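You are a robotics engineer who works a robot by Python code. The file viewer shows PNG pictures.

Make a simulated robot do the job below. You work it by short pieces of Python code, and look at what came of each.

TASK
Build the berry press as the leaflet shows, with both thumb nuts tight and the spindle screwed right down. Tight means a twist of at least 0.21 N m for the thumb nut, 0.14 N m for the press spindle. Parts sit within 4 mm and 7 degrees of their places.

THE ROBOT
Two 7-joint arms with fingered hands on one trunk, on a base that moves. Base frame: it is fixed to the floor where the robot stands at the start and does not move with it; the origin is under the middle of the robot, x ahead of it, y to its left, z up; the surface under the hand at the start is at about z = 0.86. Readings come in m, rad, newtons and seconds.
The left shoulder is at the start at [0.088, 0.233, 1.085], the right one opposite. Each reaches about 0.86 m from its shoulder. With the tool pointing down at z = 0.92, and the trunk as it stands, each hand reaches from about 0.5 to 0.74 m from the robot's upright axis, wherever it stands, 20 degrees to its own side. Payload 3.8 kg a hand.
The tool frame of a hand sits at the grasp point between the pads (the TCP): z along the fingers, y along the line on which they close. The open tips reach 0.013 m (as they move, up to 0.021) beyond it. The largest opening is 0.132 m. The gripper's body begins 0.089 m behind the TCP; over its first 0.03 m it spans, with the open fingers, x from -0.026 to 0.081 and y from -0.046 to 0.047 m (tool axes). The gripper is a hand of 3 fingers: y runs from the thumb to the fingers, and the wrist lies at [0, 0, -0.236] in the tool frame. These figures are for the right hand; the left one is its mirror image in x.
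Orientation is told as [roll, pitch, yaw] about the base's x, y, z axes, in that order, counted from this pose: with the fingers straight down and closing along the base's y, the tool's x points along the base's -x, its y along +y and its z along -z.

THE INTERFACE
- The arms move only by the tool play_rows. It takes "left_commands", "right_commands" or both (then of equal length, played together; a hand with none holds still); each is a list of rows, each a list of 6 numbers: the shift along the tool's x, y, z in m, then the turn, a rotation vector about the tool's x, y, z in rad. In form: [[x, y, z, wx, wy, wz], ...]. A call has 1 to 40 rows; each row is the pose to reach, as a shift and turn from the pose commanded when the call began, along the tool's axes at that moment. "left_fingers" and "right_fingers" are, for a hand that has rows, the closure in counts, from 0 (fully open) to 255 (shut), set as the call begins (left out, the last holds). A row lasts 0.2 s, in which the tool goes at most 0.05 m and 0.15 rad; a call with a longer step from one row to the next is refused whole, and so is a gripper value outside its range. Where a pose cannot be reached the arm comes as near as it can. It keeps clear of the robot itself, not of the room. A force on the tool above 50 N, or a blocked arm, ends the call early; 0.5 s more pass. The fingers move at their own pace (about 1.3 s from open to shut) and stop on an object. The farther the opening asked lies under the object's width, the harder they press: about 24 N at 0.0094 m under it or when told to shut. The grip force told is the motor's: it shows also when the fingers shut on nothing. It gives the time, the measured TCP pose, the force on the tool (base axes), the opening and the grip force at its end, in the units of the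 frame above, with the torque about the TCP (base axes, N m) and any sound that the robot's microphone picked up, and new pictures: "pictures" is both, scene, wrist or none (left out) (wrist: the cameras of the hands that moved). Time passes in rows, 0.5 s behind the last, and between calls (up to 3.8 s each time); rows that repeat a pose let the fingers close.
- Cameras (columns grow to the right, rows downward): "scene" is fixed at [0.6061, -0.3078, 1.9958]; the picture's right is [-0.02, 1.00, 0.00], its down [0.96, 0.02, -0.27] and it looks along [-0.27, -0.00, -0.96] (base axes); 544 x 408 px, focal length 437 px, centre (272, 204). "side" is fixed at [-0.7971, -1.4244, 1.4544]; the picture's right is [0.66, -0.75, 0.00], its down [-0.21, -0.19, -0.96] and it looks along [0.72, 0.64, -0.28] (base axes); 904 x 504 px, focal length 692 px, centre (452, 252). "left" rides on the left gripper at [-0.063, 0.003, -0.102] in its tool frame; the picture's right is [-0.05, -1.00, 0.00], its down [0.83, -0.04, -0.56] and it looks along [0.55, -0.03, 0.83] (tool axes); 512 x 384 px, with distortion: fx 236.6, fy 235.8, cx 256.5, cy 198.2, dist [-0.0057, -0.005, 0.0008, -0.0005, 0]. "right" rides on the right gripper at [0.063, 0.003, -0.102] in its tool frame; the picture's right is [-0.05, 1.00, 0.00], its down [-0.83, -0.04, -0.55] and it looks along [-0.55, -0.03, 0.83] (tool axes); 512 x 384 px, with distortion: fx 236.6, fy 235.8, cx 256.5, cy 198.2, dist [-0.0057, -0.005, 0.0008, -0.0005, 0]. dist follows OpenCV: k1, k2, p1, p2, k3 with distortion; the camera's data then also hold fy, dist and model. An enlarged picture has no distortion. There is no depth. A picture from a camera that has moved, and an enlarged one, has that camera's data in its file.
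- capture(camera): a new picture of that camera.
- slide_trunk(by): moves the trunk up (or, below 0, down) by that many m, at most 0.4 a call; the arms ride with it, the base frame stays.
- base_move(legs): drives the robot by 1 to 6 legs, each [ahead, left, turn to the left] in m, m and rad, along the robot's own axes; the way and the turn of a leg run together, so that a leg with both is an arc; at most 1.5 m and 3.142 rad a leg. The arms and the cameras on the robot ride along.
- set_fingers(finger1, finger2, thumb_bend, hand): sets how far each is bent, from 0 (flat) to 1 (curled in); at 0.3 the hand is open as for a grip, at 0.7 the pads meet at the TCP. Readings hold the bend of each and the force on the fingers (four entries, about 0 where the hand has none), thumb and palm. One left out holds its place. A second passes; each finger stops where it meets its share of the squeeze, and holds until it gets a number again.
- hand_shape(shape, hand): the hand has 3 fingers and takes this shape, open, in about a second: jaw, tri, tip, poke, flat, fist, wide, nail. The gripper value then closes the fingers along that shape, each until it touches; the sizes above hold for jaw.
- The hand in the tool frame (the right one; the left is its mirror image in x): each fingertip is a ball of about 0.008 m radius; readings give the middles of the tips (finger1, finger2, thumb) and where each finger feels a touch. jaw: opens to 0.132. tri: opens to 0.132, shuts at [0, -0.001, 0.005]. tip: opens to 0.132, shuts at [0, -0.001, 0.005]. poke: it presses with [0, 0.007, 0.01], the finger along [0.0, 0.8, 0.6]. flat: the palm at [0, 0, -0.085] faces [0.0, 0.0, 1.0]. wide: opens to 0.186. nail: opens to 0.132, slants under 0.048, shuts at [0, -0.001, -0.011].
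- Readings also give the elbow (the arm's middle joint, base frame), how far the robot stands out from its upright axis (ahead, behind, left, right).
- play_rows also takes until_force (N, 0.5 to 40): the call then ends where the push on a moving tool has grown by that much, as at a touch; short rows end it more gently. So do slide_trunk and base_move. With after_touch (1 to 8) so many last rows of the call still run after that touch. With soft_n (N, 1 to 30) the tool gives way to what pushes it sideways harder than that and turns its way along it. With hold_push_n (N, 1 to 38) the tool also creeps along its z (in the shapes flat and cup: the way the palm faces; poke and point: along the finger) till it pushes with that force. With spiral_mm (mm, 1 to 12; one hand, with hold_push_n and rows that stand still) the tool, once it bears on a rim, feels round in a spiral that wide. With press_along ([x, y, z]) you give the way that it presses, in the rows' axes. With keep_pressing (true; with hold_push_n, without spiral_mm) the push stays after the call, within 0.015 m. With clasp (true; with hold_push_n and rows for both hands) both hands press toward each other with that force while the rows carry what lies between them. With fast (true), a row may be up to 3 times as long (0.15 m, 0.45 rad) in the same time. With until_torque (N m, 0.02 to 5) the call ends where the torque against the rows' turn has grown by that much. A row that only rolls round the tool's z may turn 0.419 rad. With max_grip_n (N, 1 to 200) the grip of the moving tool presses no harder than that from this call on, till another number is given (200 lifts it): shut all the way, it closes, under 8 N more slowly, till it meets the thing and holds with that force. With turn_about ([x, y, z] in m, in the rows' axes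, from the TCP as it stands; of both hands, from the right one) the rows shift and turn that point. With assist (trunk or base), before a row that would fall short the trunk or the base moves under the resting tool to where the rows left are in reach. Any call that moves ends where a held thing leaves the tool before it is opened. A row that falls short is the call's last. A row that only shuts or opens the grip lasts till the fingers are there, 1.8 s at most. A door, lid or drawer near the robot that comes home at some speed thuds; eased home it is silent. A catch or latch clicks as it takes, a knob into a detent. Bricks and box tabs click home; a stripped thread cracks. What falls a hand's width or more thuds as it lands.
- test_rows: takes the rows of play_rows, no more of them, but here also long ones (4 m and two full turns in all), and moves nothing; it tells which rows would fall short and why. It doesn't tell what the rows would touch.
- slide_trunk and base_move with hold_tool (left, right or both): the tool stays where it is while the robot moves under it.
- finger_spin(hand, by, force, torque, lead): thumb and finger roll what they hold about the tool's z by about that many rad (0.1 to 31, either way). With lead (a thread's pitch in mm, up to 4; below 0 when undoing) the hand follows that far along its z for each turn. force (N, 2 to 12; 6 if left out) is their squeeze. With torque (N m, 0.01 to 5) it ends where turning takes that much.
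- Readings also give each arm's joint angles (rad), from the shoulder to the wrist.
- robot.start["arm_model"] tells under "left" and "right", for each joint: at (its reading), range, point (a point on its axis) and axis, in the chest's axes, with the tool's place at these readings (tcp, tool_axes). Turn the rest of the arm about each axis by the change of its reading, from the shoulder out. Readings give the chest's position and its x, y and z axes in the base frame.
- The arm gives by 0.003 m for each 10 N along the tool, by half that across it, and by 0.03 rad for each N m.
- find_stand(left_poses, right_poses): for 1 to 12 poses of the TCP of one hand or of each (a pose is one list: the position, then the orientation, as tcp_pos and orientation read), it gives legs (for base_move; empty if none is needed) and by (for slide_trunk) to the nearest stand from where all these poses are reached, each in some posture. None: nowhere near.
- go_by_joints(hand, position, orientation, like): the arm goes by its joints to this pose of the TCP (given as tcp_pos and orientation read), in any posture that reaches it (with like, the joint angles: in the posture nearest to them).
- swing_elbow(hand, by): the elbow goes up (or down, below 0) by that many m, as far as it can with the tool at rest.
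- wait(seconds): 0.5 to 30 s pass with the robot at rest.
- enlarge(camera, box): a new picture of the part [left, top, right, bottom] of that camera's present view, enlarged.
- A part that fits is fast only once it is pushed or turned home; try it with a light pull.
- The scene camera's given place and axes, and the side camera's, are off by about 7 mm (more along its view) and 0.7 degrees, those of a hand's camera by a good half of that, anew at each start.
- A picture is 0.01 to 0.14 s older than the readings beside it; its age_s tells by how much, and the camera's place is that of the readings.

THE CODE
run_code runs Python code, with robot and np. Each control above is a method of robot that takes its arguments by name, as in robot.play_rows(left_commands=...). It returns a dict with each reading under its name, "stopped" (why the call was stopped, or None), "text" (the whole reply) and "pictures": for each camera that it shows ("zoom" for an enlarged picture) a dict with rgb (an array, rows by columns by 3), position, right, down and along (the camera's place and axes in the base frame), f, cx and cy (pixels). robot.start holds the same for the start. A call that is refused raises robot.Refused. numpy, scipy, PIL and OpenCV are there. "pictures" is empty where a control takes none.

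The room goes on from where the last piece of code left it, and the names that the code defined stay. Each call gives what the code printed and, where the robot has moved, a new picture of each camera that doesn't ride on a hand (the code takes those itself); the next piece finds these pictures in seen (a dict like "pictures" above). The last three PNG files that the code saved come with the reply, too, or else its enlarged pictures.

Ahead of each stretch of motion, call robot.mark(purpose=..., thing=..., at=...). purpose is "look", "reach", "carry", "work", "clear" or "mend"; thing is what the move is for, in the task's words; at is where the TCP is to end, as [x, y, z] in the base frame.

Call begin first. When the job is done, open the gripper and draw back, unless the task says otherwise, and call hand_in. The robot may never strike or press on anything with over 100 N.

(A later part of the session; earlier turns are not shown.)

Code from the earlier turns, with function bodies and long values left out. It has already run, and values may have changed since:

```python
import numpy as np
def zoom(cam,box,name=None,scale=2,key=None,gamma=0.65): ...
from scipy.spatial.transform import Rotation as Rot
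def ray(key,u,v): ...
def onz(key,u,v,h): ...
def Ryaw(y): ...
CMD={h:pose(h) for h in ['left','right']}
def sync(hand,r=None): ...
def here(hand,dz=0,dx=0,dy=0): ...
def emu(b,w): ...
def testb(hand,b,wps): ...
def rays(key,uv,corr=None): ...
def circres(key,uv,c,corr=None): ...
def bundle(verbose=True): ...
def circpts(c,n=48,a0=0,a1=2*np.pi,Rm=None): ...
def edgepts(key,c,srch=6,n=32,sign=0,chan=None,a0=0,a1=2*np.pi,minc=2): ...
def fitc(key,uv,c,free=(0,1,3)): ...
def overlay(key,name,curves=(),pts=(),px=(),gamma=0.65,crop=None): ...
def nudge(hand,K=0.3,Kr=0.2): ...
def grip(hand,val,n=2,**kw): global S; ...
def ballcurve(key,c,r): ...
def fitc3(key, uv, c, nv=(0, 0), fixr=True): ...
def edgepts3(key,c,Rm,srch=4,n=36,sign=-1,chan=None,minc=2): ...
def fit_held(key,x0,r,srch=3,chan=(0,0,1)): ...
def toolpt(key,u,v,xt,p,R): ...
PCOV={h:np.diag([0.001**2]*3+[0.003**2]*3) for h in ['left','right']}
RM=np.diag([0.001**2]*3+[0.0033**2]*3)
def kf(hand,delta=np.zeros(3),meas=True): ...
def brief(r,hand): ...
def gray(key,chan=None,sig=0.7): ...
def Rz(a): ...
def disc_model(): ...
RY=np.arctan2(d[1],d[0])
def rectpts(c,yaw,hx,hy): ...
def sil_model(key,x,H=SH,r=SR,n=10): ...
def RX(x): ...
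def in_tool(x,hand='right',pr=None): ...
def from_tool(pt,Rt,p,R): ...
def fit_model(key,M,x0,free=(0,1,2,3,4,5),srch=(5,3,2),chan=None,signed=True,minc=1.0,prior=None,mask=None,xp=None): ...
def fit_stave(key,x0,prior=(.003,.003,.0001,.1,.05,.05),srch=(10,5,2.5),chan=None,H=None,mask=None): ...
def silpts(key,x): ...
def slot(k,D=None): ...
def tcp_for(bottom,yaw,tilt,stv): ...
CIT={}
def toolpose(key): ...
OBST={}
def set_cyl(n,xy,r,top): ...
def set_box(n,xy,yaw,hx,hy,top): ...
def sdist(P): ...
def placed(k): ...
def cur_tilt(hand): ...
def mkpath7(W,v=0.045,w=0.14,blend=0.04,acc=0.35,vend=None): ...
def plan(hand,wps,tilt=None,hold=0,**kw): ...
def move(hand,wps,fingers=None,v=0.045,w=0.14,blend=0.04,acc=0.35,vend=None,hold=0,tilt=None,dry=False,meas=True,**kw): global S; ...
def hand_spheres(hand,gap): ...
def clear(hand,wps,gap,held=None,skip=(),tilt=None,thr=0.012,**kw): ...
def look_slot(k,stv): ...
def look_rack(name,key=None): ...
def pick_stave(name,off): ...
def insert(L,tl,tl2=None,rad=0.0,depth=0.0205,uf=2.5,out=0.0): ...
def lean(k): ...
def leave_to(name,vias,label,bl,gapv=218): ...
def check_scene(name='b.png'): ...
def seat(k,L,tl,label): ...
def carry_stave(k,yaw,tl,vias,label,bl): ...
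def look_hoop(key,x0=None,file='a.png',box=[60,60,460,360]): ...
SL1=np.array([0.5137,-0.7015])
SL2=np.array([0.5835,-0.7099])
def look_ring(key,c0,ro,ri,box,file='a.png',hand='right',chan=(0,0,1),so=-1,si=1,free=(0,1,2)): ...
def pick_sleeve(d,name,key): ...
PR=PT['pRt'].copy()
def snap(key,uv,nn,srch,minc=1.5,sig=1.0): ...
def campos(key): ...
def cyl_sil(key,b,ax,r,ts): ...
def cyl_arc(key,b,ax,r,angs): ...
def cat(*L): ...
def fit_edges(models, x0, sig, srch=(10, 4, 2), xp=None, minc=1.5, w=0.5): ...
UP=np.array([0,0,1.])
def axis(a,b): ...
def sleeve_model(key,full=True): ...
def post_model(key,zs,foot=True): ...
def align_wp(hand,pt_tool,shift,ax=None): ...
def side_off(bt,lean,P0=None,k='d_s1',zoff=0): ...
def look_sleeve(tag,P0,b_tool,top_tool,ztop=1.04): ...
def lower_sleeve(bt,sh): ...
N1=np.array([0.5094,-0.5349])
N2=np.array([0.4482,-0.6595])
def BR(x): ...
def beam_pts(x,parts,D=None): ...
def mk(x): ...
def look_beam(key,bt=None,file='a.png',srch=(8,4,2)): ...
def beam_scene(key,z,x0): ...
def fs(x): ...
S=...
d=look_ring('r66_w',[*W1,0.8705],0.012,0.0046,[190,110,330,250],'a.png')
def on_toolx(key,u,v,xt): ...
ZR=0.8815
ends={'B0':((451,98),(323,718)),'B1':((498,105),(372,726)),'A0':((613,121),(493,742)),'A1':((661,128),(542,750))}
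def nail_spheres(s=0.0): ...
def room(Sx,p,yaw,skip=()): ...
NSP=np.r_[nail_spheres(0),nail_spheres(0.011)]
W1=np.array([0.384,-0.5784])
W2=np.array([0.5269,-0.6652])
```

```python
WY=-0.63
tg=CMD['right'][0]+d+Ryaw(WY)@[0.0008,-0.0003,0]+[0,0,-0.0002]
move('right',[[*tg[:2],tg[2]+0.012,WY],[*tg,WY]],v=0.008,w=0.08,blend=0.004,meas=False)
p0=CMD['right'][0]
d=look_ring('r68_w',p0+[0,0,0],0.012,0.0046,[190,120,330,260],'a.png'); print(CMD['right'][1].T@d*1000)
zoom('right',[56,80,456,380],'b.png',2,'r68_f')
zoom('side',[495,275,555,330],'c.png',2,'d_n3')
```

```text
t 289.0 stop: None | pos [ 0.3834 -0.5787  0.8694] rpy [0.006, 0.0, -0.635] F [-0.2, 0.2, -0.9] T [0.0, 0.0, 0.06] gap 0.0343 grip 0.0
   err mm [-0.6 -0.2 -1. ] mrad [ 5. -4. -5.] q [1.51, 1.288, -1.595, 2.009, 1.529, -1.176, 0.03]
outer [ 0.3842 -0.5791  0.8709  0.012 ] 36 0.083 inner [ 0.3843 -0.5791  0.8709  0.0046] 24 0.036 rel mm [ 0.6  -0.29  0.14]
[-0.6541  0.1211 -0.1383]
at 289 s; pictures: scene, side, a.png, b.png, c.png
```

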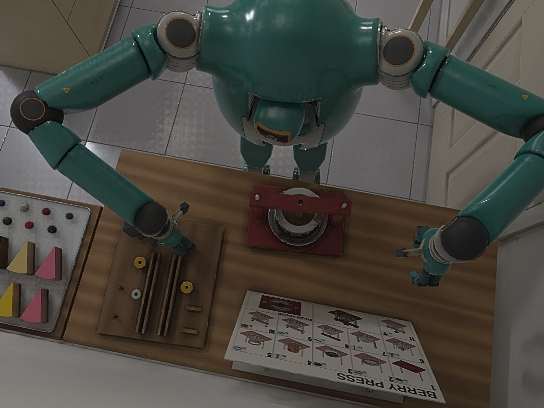

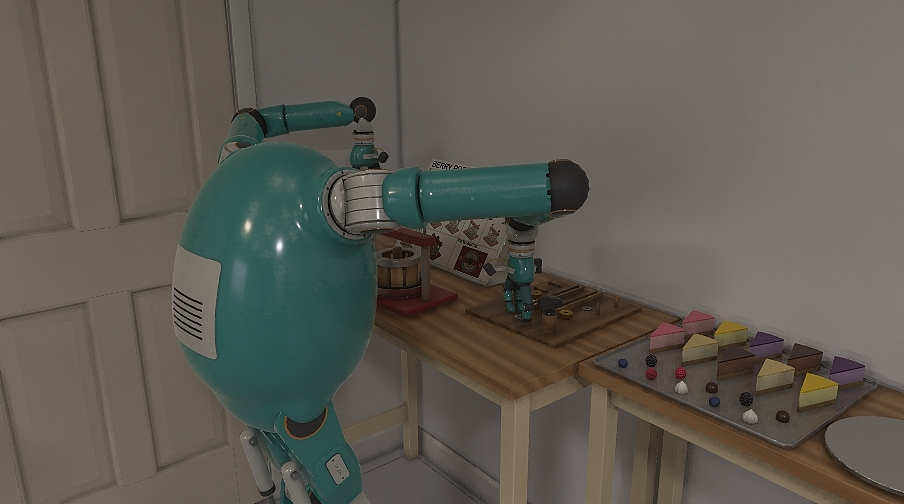

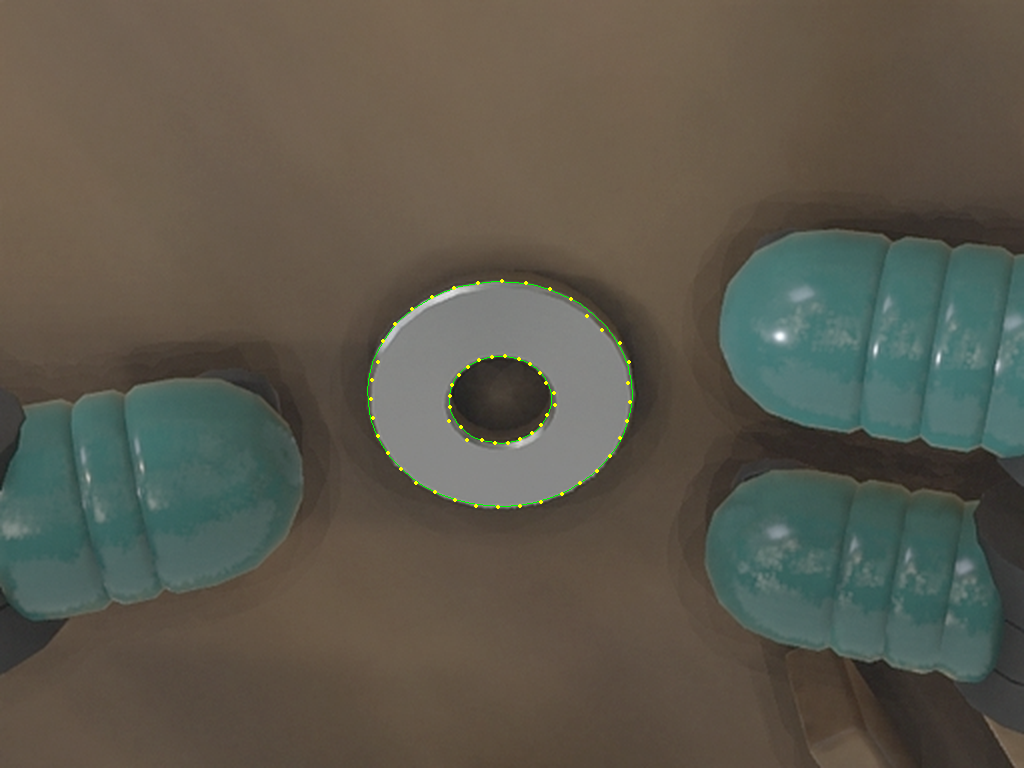

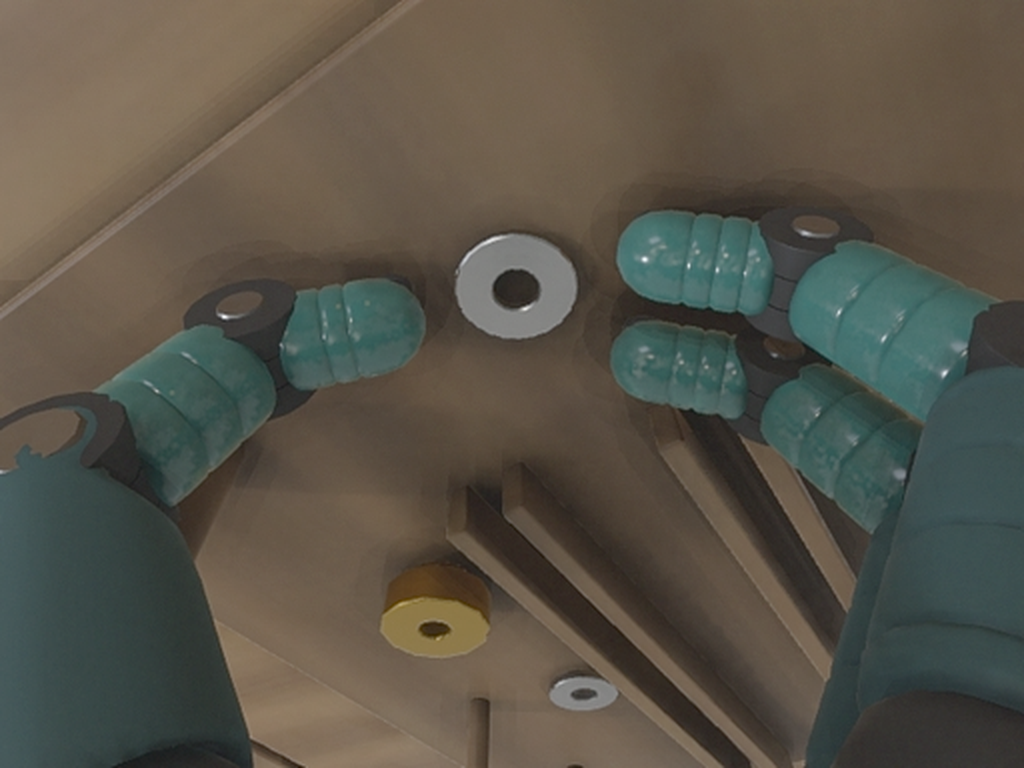

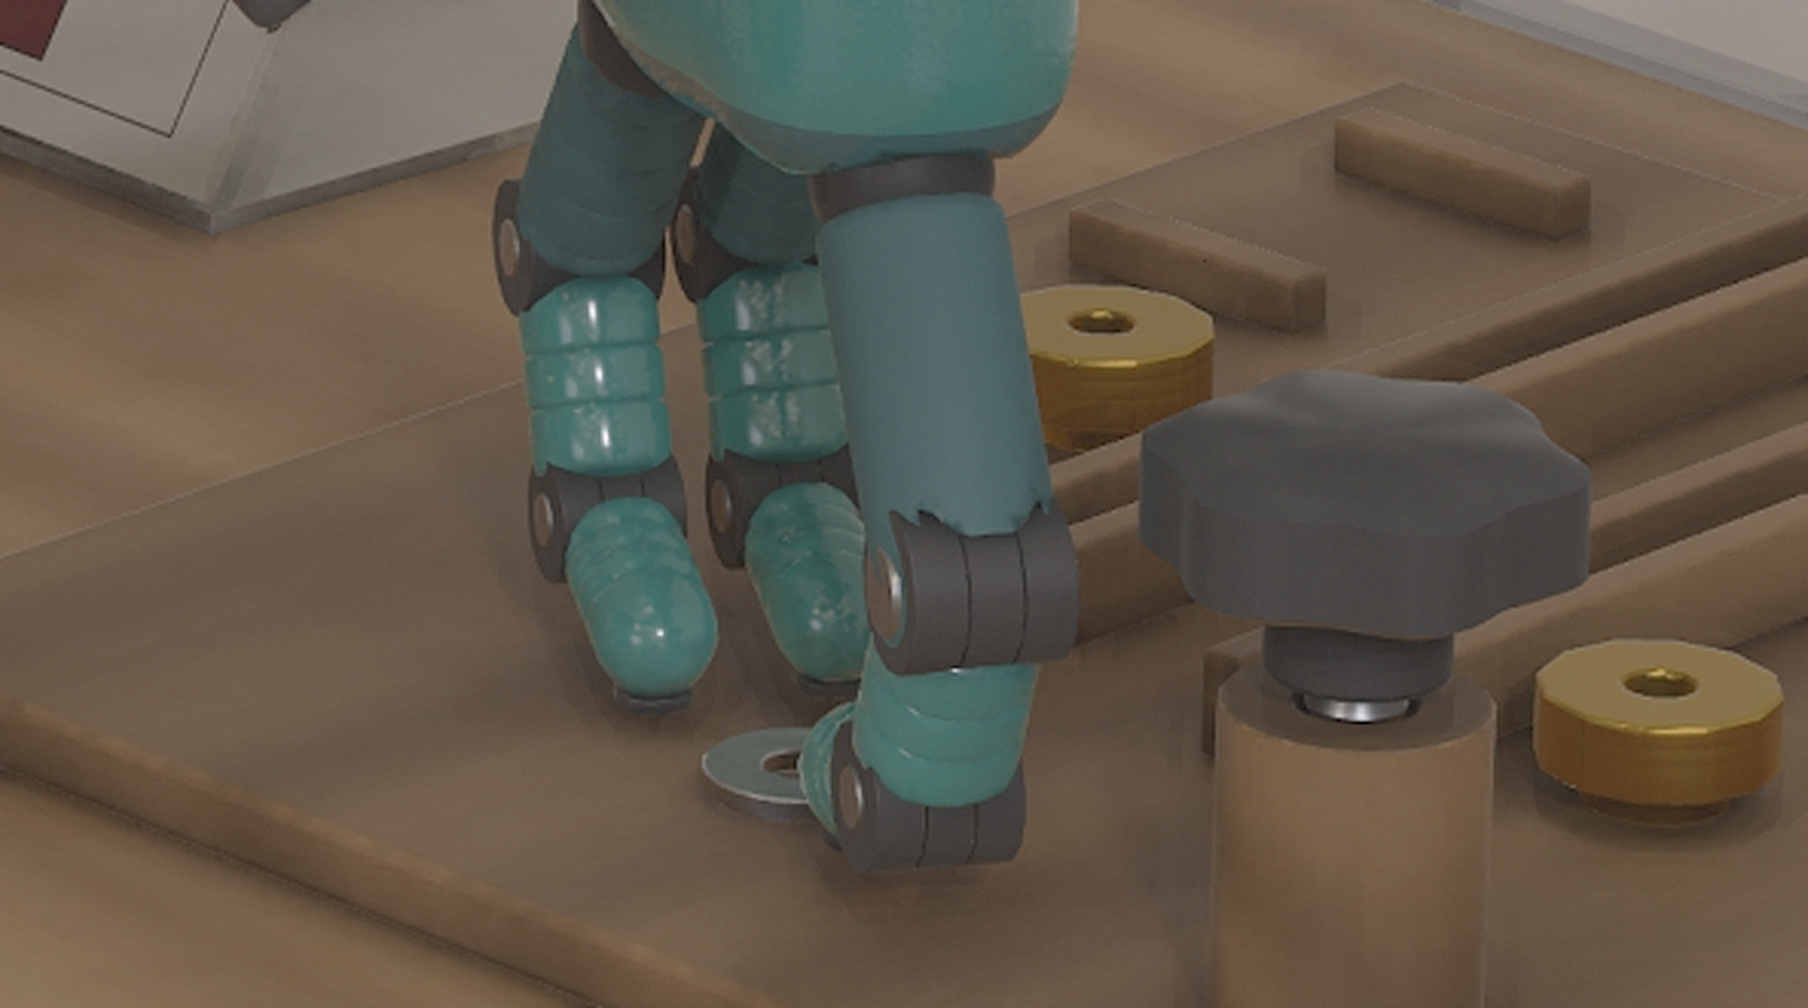

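```python
r=robot.play_rows(right_commands=[[0]*6]*5,hold_push_n=3); S=r; brief(r,'right'); print(r['right_finger forces'],r['right_fingertips'])
if r.get('right_mean force',r['right_force'])[2]>1.5 or r['right_force'][2]>2:
    r=robot.play_rows(right_commands=[[0]*6]*5,right_fingers=255,max_grip_n=5,hold_push_n=3); S=r; brief(r,'right'); print(r['right_finger forces'],r['right_fingertips'])
sync('right'); PCOV['right']=RM*1.5
zoom('right',[190,120,330,260],'a.png',2,'r69_w')
zoom('side',[495,285,545,330],'c.png',2,'d_n4')
```

```text
t 290.2 stop: None | pos [ 0.3838 -0.577   0.8666] rpy [0.008, -0.002, -0.635] F [0.23, -0.19, 1.3] T [0.01, 0.0, 0.0] gap 0.0346 grip 0.0
    right_touch : [[0.0126, 0.0211, -0.0025], [-0.0109, 0.0208, -0.0028], [-0.0003, -0.0257, -0.0028]]
[1.8, 1.4, 0.0, 0.0, 1.5, 0.0] [[0.0114, 0.0256, -0.0115], [-0.0125, 0.0253, -0.0103], [-0.0005, -0.0257, -0.0119]]
 t 291.7 stop: None | pos [ 0.384  -0.5766  0.8664] rpy [0.006, 0.0, -0.635] F [-0.17, -0.11, 3.17] T [0.02, 0.0, 0.02] gap 0.0151 grip 5.0
    right_touch : [[0.0076, 0.0103, -0.0043], [-0.0072, 0.0089, -0.004], [0.0004, -0.0117, -0.0049]]
[2.4, 2.3, 0.1, 0.1, 4.1, 0.0] [[0.0117, 0.0154, -0.0102], [-0.0122, 0.0137, -0.0114], [-0.0004, -0.0182, -0.0132]]
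at 292 s; pictures: scene, side, a.png, c.png
```

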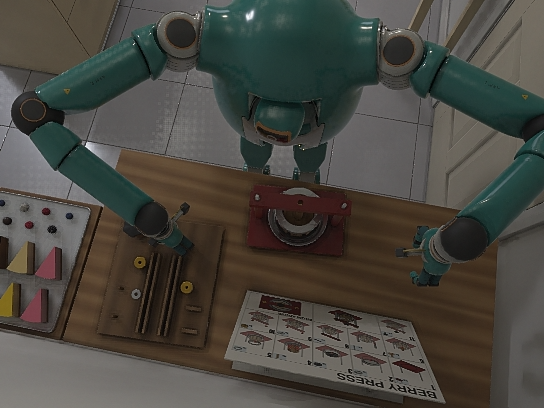

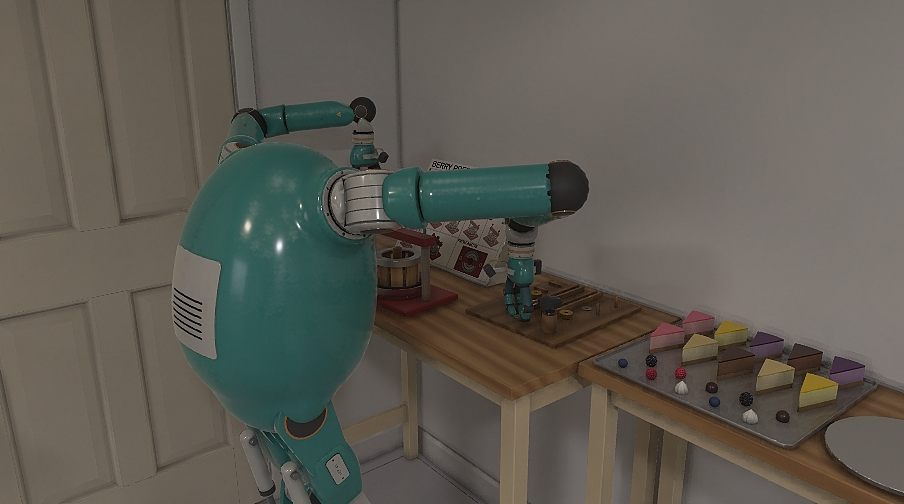

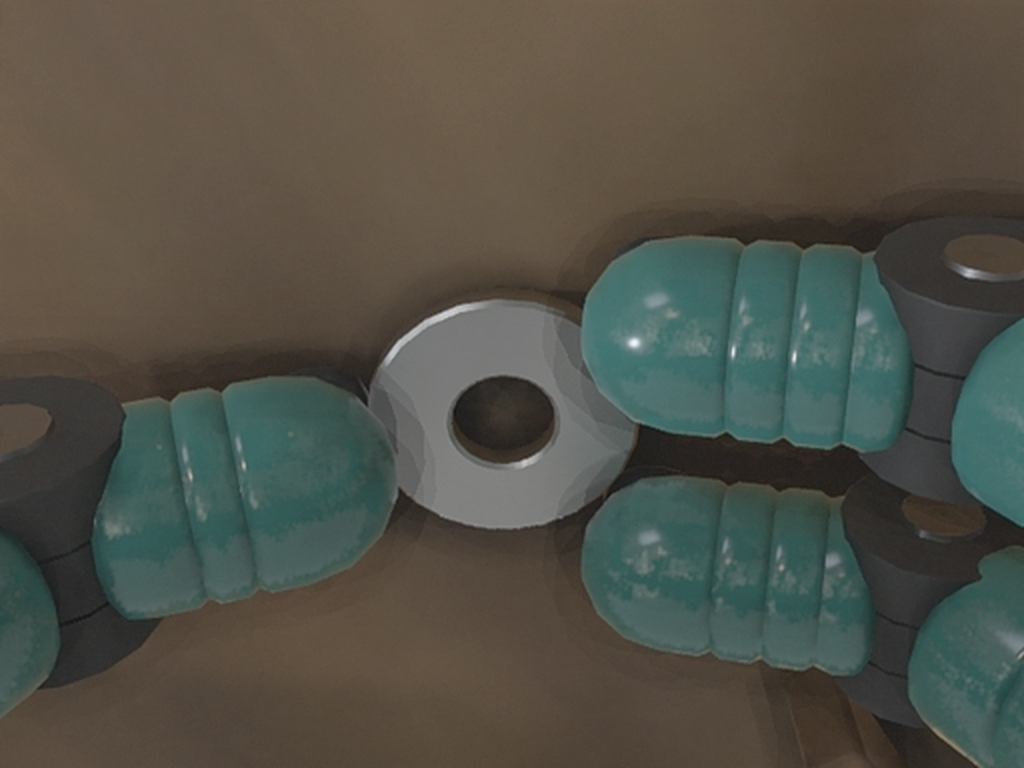

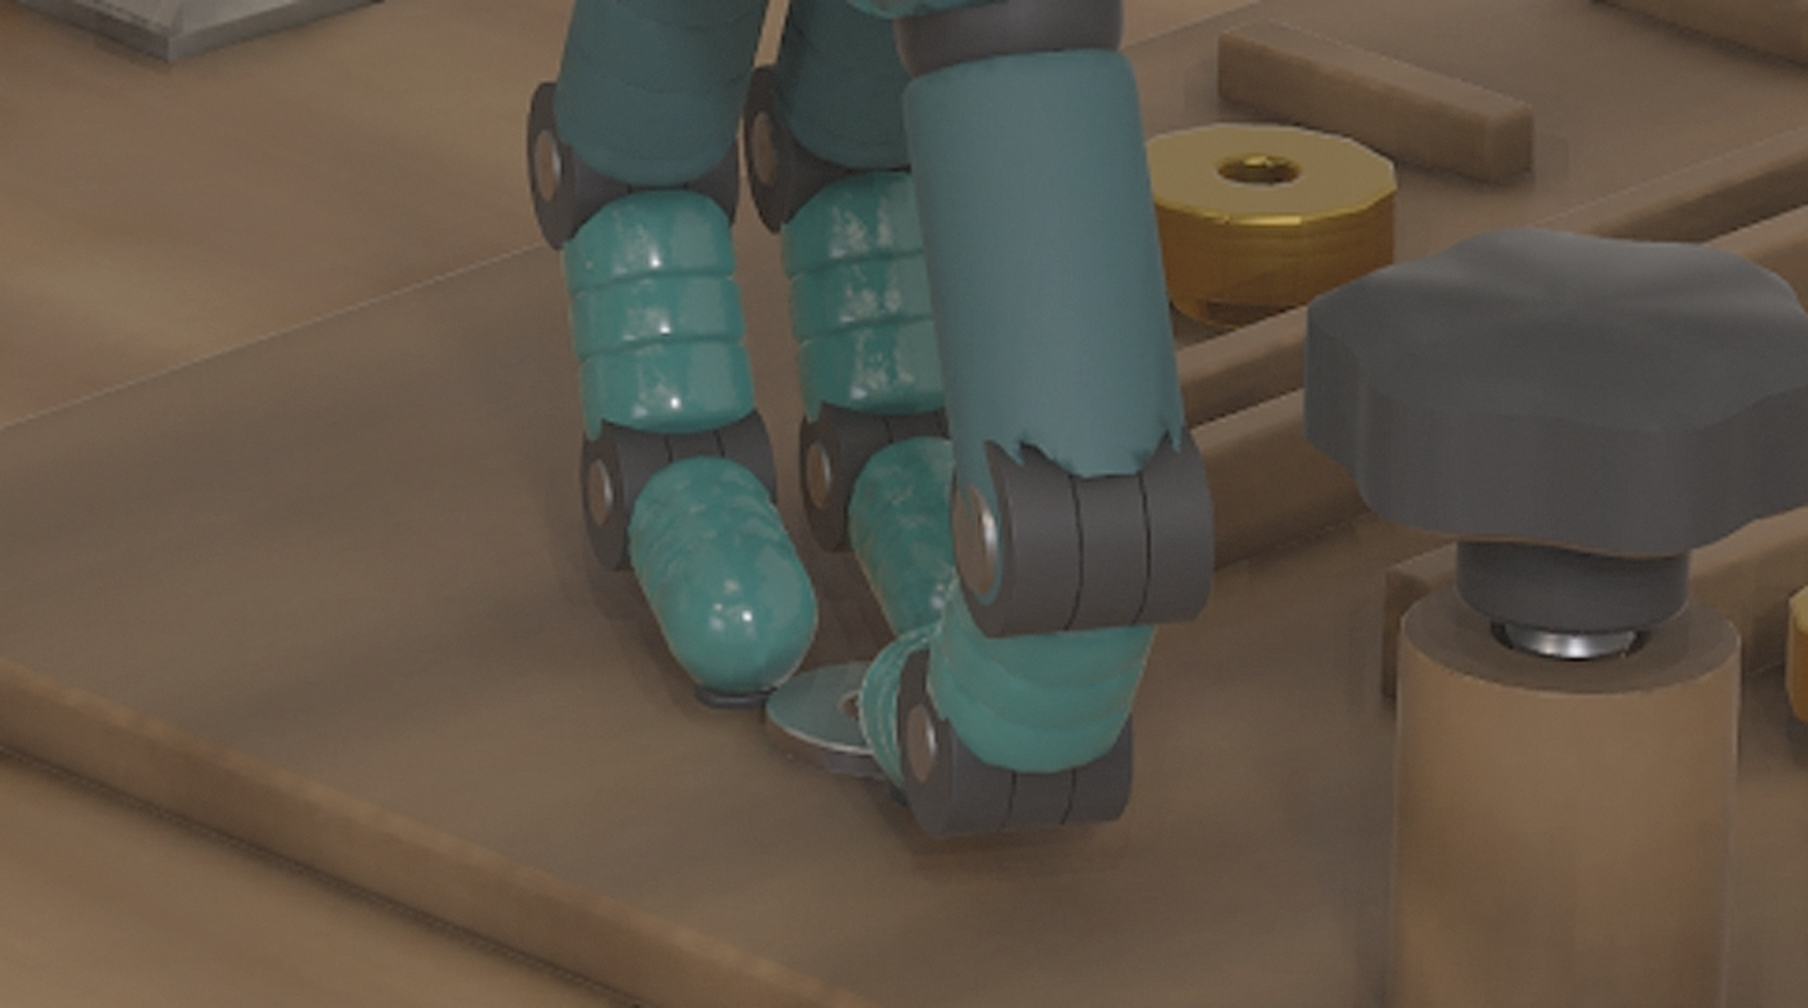

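```python
robot.mark(purpose='carry',thing='washer',at=[*PR[:2],1.031])
move('right',[here('right',0.024)],v=0.008,acc=0.7)
print(S['right_finger forces'],S['right_fingertips'])
def washer_model(key,ro=0.012,ri=0.0046,ao=None):
    def f(x):
        ax=axis(x[3],x[4]); b=np.array(x[:3])
        a=np.r_[np.linspace(-1.2,0.7,10),np.linspace(2.3,3.9,9)] if ao is None else ao
        return cat(cyl_arc(key,b,ax,ro,a),cyl_arc(key,b,ax,ri,np.linspace(-1.5,1.5,12)))
    return f
def look_washer(key,wt=None,nt=None,file='a.png'):
    zoom('right',[205,140,315,240],file,2,key); p,R=toolpose(key)
    wt=np.array([-0.0005,0.0005,-0.004]) if wt is None else wt; n=UP if nt is None else R@nt
    c=[*(p+R@wt),0.012]; 
    x,E,e=fit_edges({key:washer_model(key)},[*(p+R@wt),n[0]/n[2],n[1]/n[2]],[.003,.003,.003,.1,.1],srch=(12,5,2.5))
    wt=R.T@(x[:3]-p); nt=R.T@axis(x[3],x[4]); print('washer top in tool',(wt*1000).round(2),'lean',x[3:].round(3),len(e),np.median(np.abs(e)).round(2))
    Rm=Rot.from_rotvec(np.cross(UP,axis(x[3],x[4]))).as_matrix()
    overlay(key,file,[circpts([*x[:3],0.012],Rm=Rm),circpts([*x[:3],0.0046],Rm=Rm)],px=E[key]); return x,wt,nt
xw,wt,nt=look_washer('r70_w')
zoom('side',[495,275,545,320],'c.png',2,'d_n5')
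```

```text
t 293.1 stop: None | pos [ 0.385  -0.5785  0.8902] rpy [-0.003, 0.0, -0.633] F [0.5, 0.5, -0.1] T [-0.01, 0.0, 0.01] gap 0.0142 grip 4.9
    right_touch : [[0.0072, 0.0086, -0.0032], [-0.007, 0.0092, -0.0029], [0.001, -0.0122, -0.0033]]
   err mm [ 1.  -1.9 -0.2] mrad [-2.  2.  2.] q [1.539, 1.307, -1.571, 2.021, 1.567, -1.223, 0.021]
[2.2, 2.2, 0.0, 0.1, 4.4, 0.0] [[0.0121, 0.015, -0.0103], [-0.0122, 0.0137, -0.0114], [-0.0003, -0.0188, -0.0119]]
washer top in tool [-1.29  0.46 -1.89] lean [-0.026  0.02 ] 30 0.29
at 293 s; pictures: scene, side, a.png, c.png
```

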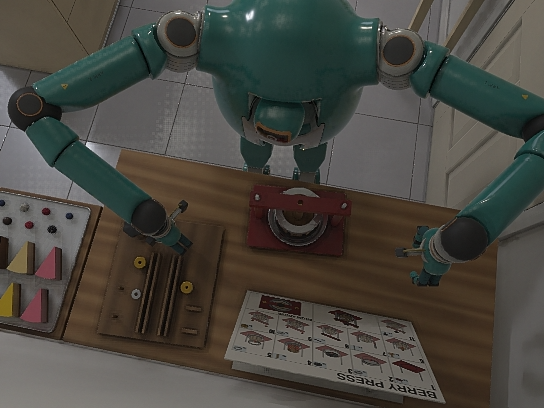

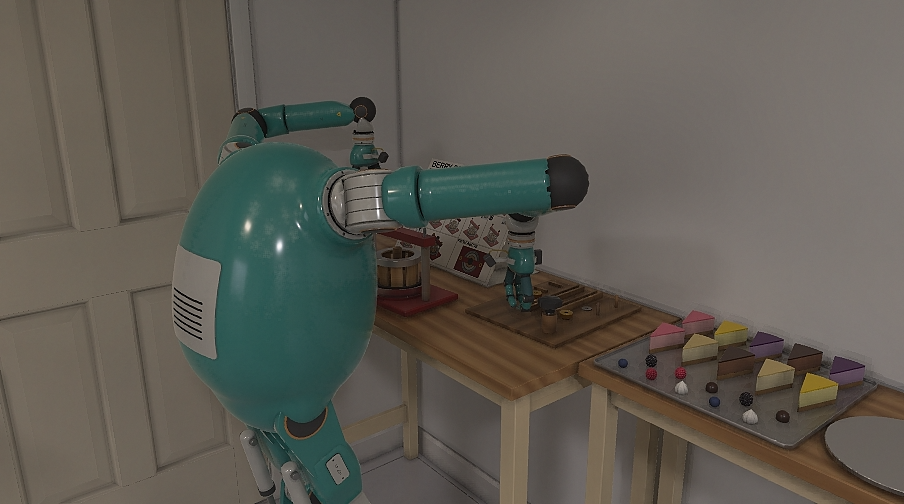

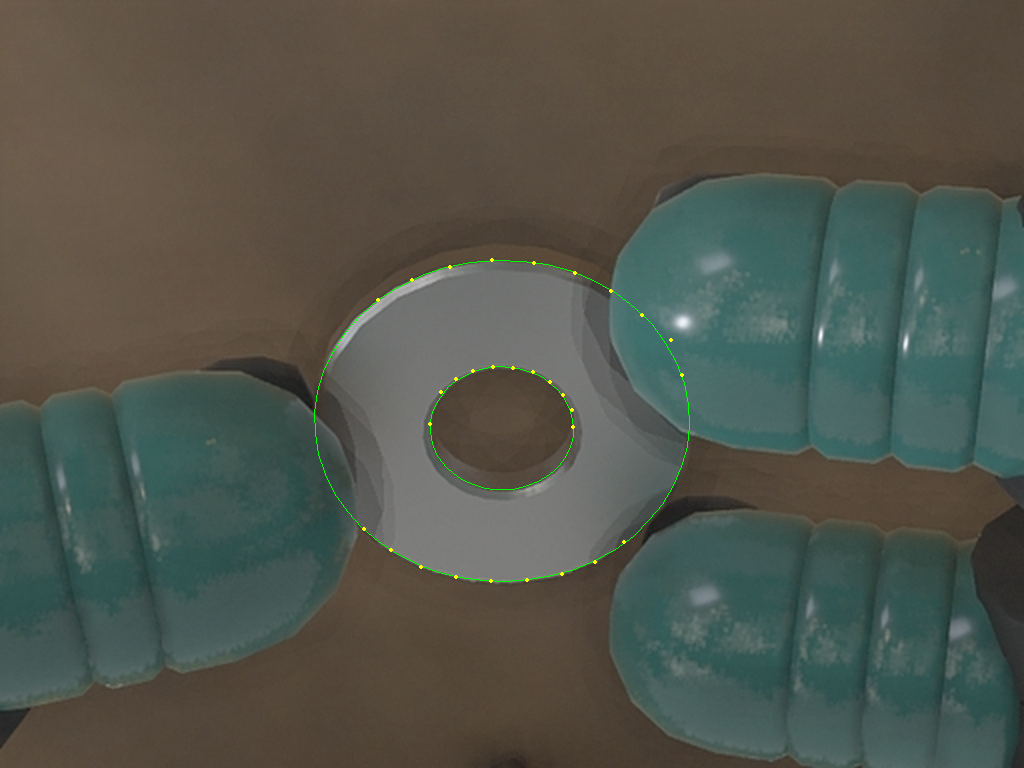

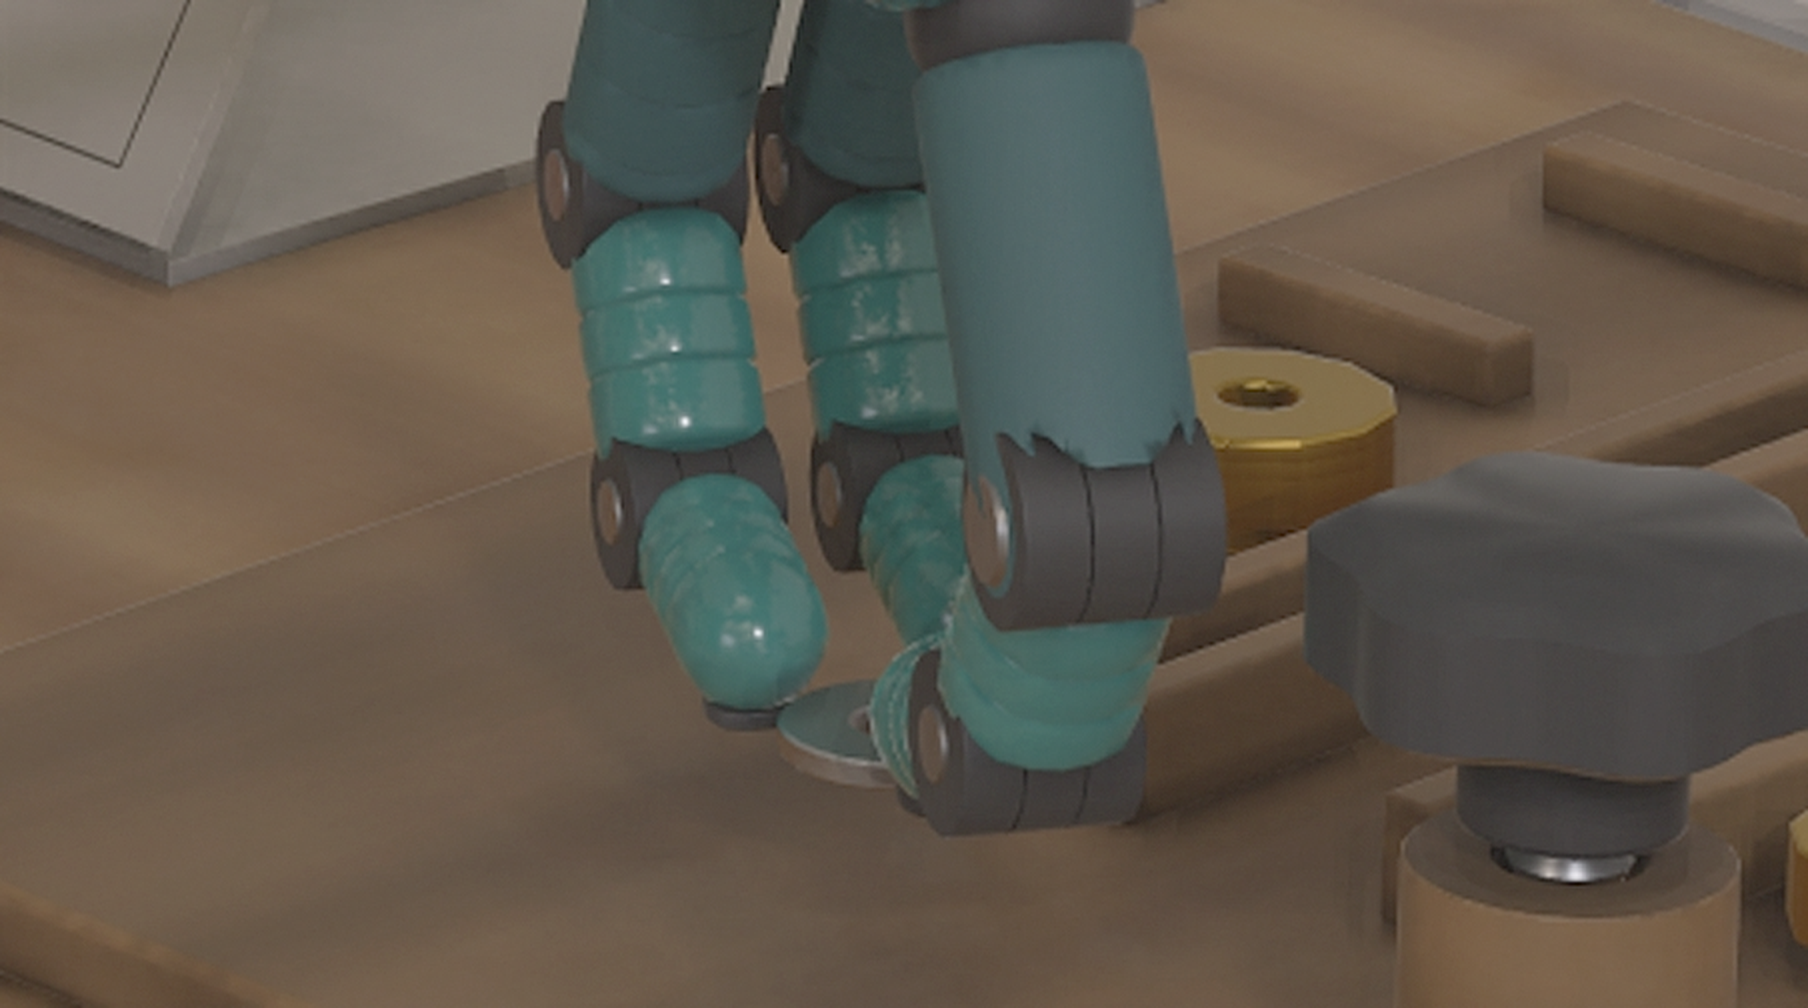

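```python
HW=np.array([[0.008*np.cos(a),0.008*np.sin(a),-0.003,0.004] for a in np.linspace(0,2*np.pi,8,endpoint=False)])
def clear_n(wps,Sx,skip=(),thr=0.02,**kw):
    path,out,_=plan('right',wps,None,**kw); out=[CMD['right']]+out; best={}
    for i in range(len(out)-1):
        for t in(0.25,0.5,0.75,1):
            P=(1-t)*(out[i][0]+Sx[:,:3]@out[i][1].T)+t*(out[i+1][0]+Sx[:,:3]@out[i+1][1].T)
            for n,d in sdist(P).items():
                d=(d-Sx[:,3]).min()
                if n not in skip and(n not in best or d<best[n][0]): best[n]=(d,i+1)
    print('  clearance mm:',{n:(float(round(d*1000,1)),i) for n,(d,i) in best.items() if d<thr},'rows',len(path)); return min(d for d,i in best.values())
Y2=-0.3; p1=CMD['right'][0].copy(); T=np.r_[PR[:2]-(Ryaw(Y2)@[-0.0005,0.0005,0])[:2],1.0565]
wps=[[*(p1+[0,0.005,0.05]),WY],[0.35,-0.46,1.07,-0.42],[*T[:2],1.078,Y2],[*T,Y2]]; bl=[0.03,0.04,0.017]
cl=clear_n(wps,np.r_[nail_spheres(0.01),HW],blend=bl,acc=0.13,v=0.03)
if cl>0.002 and move('right',wps,blend=bl,acc=0.13,v=0.03,dry=True):
    move('right',wps,blend=bl,acc=0.13,v=0.03)
    xw,wt,nt=look_washer('r71_w',wt,nt)
    zoom('side',[405,210,445,250],'c.png',2,'d_w1'); zoom('scene',[240,175,280,215],'t1.png',2,'s_w1')
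```

```text
clearance mm: {'pRt': (3.3, 19), 'knob': (5.7, 1)} rows 19
  test 19 every row is in reach
 t 297.2 stop: None | pos [ 0.3134 -0.3561  1.0559] rpy [-0.001, -0.001, -0.299] F [0.6, 0.6, -0.2] T [-0.04, -0.02, 0.0] gap 0.014 grip 4.7
    right_touch : [[0.0072, 0.0085, -0.0031], [-0.0071, 0.0093, -0.0025], [-0.0004, -0.0121, -0.0049]]
   err mm [-1.2 -0.9 -0.6] mrad [-1. -1.  1.] q [1.984, 0.867, -1.367, 2.114, 1.927, -1.449, 0.3]
washer top in tool [-1.14  0.26 -2.27] lean [-0.023 -0.015] 30 0.14
at 297 s; pictures: scene, side, a.png, c.png, t1.png
```

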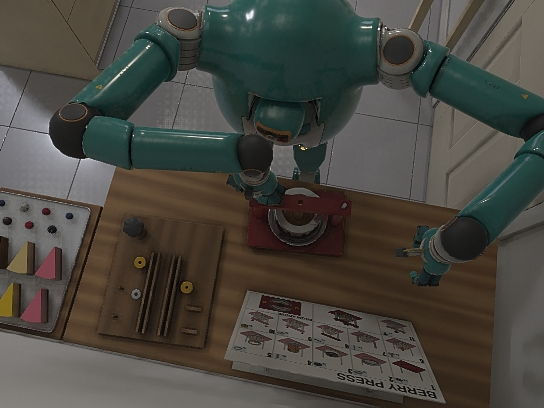

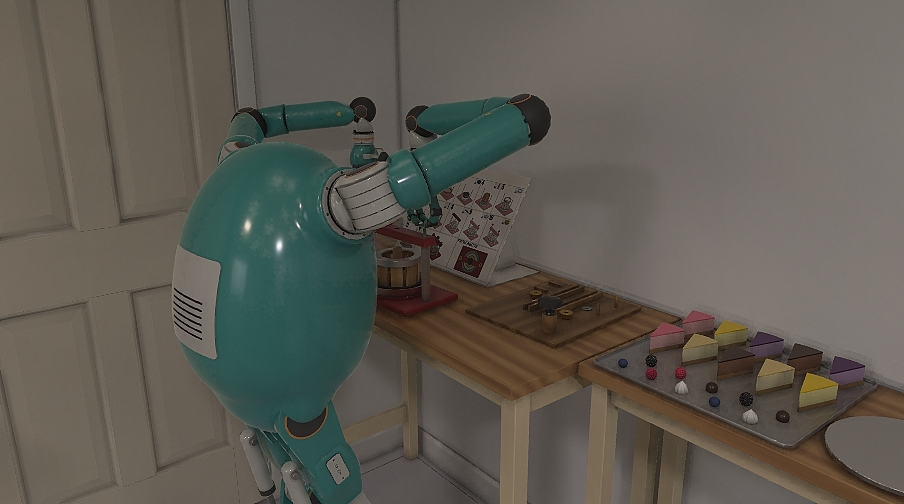

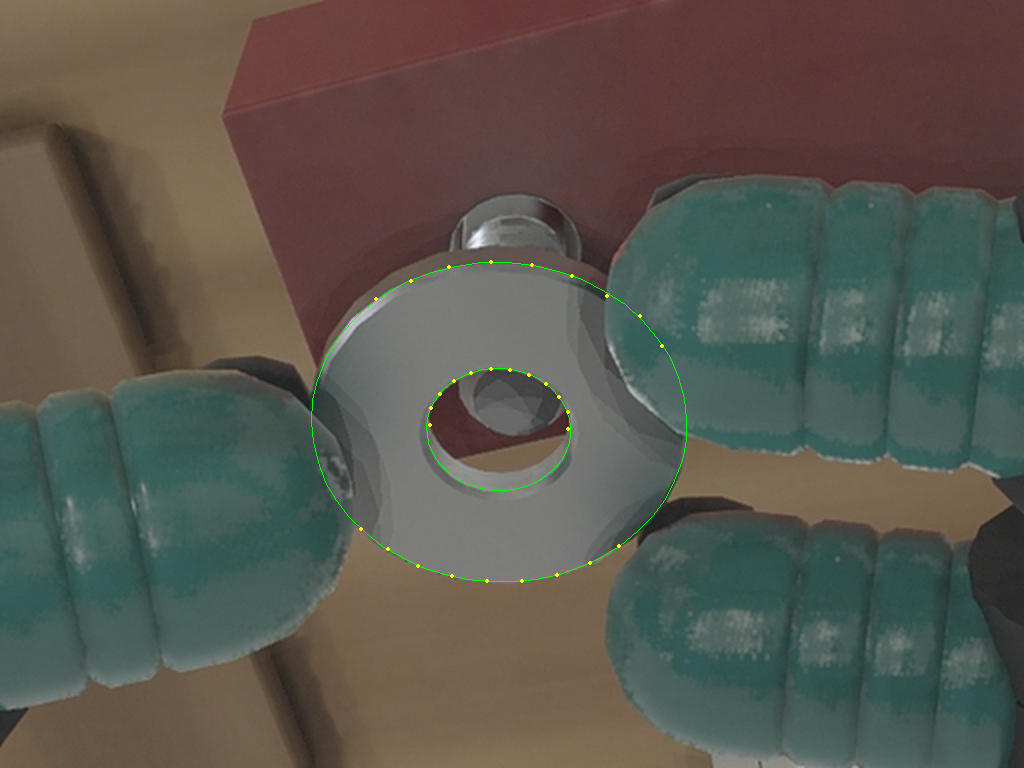

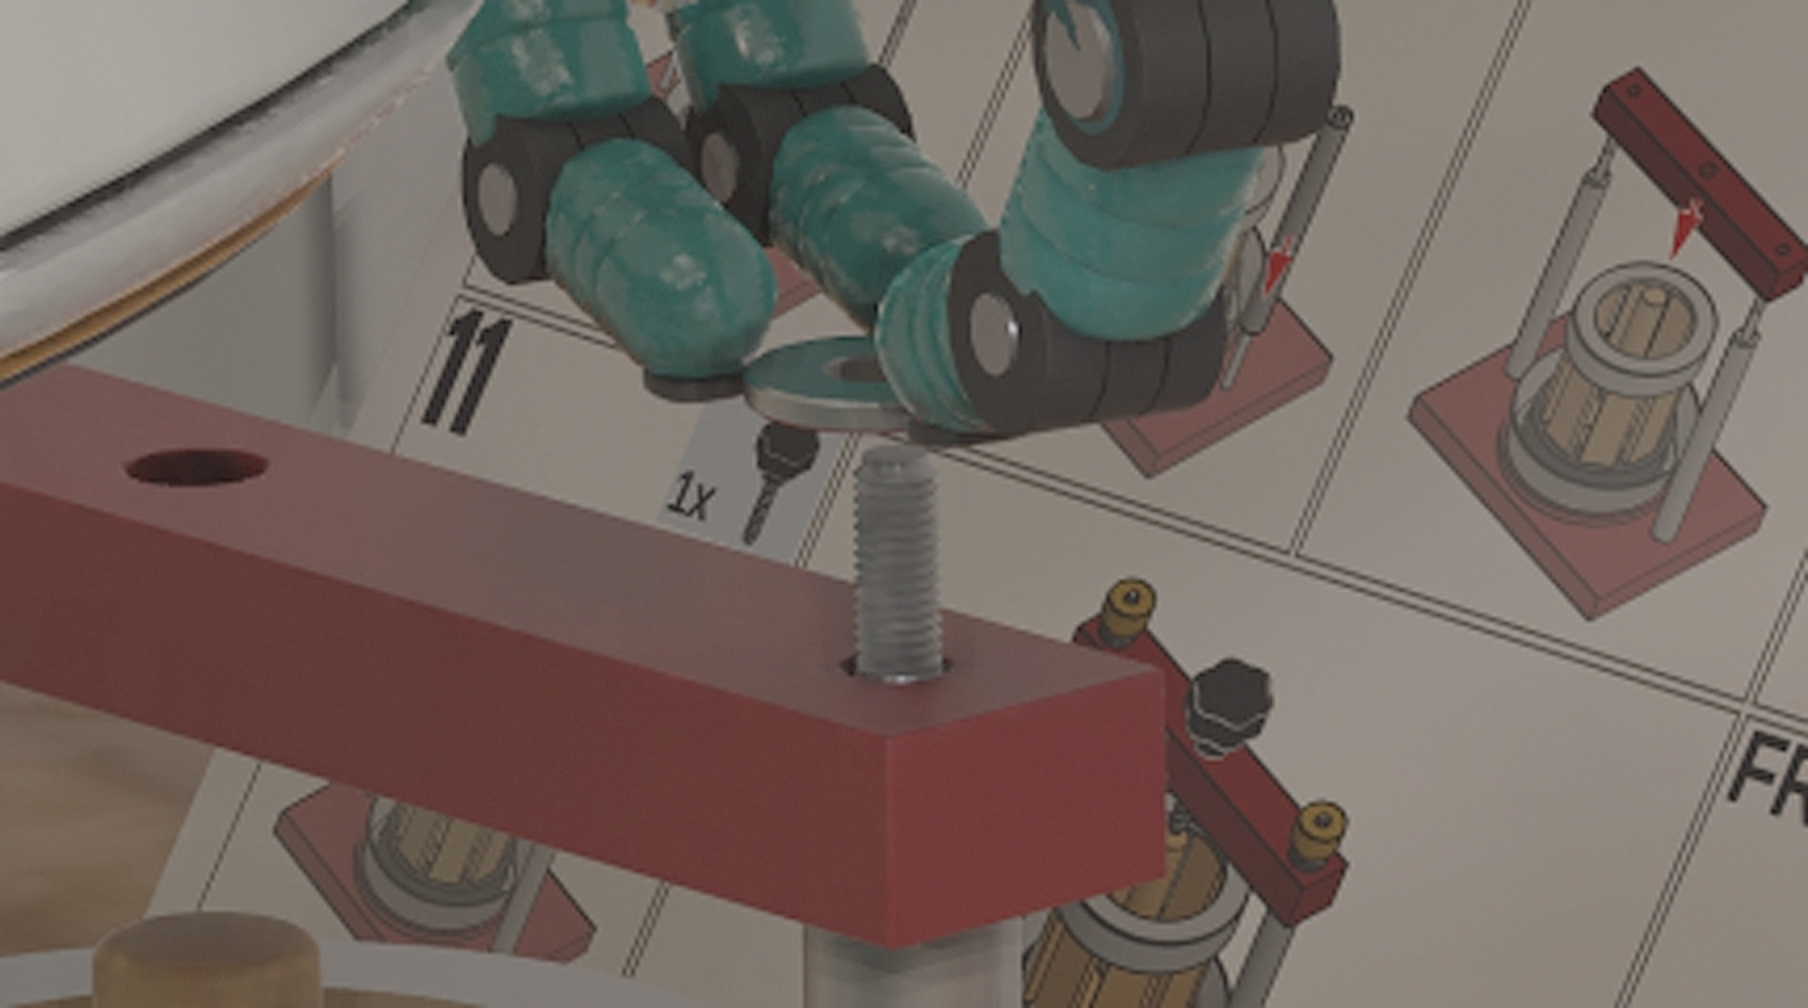

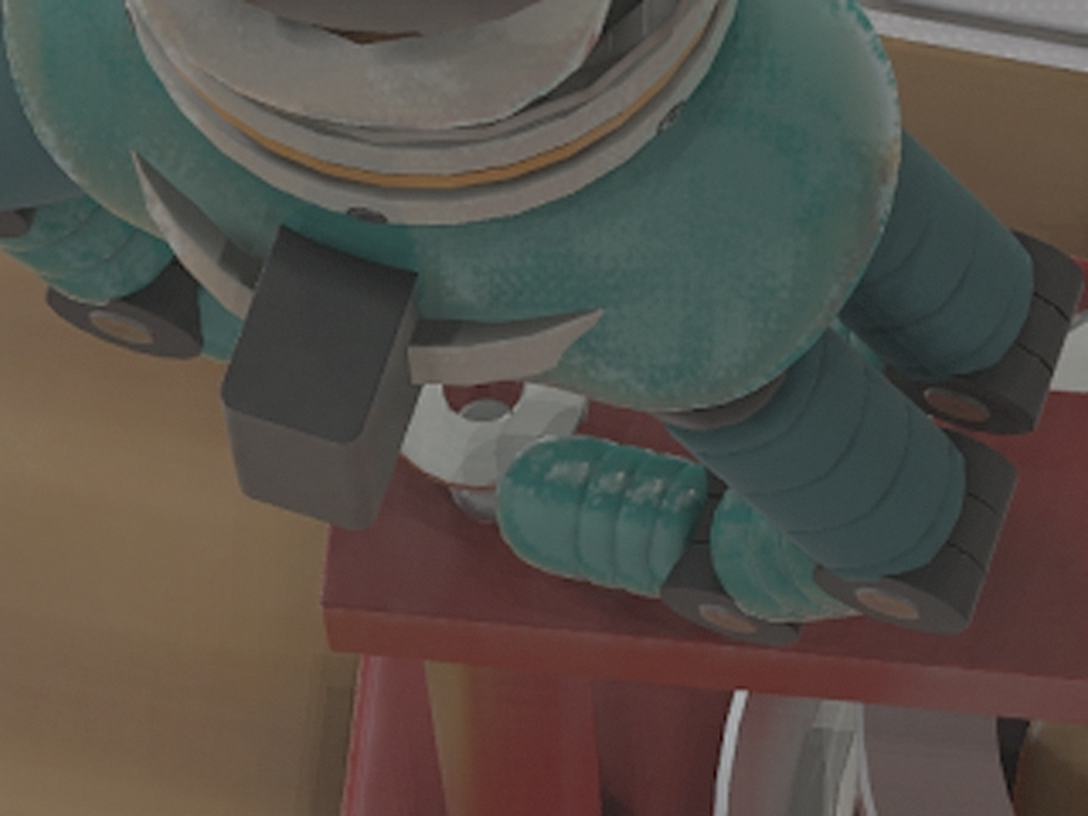

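```python
def post_rel(key,wtop_tool,gap,guess=(0,0),file='a.png'):
    # post's top face seen through the washer; gap = washer top to post top
    p,R=toolpose(key); w=p+R@wtop_tool; z=w[2]-gap
    x,E,e=fit_edges({key:lambda x:cyl_arc(key,np.array([x[0],x[1],z]),UP,0.003,np.linspace(2.0,4.3,12))},w[:2]+guess,[.002,.002],srch=(10,4,2),minc=0.8)
    overlay(key,file,[circpts([*x,z,0.003]),circpts([*w,0.0046])],px=E[key]); print('post - washer mm',((x-w[:2])*1000).round(2),len(e),np.median(np.abs(e)).round(2)); return x-w[:2]
def true_depth(wt,zt=-0.0036):
    C=CIT['right'][0]; return C+(wt-C)*(zt-C[2])/(wt[2]-C[2])
dd=post_rel('r71_w',true_depth(wt),0.008,(0.0027,0.0004))
t=cur_tilt('right')
move('right',[[*(CMD['right'][0]+[0.0027,0.0003,-0.0036]),Y2,*t]],v=0.002,acc=0.7,meas=False)
xw,wt,nt=look_washer('r72_w',wt,nt)
dd=post_rel('r72_w',true_depth(wt),0.0044)
zoom('side',[405,210,445,250],'c.png',2,'d_w2')
```

```text
post - washer mm [3.53 0.87] 8 0.39
 t 298.1 stop: None | pos [ 0.3167 -0.356   1.0515] rpy [-0.001, -0.001, -0.299] F [0.1, 0.7, 0.3] T [-0.04, 0.03, -0.02] gap 0.014 grip 5.3
    right_touch : [[0.0066, 0.009, -0.0034], [-0.0078, 0.0091, -0.0029], [0.0003, -0.0121, -0.0036]]
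   err mm [ 0.1 -0.8 -1.1] mrad [-1.  0. -0.] q [1.977, 0.862, -1.372, 2.105, 1.916, -1.447, 0.295]
washer top in tool [-0.73  0.27 -2.94] lean [-0.01  -0.016] 29 0.16
post - washer mm [ 0.25 -0.37] 10 0.1
at 298 s; pictures: scene, side, a.png, c.png
```

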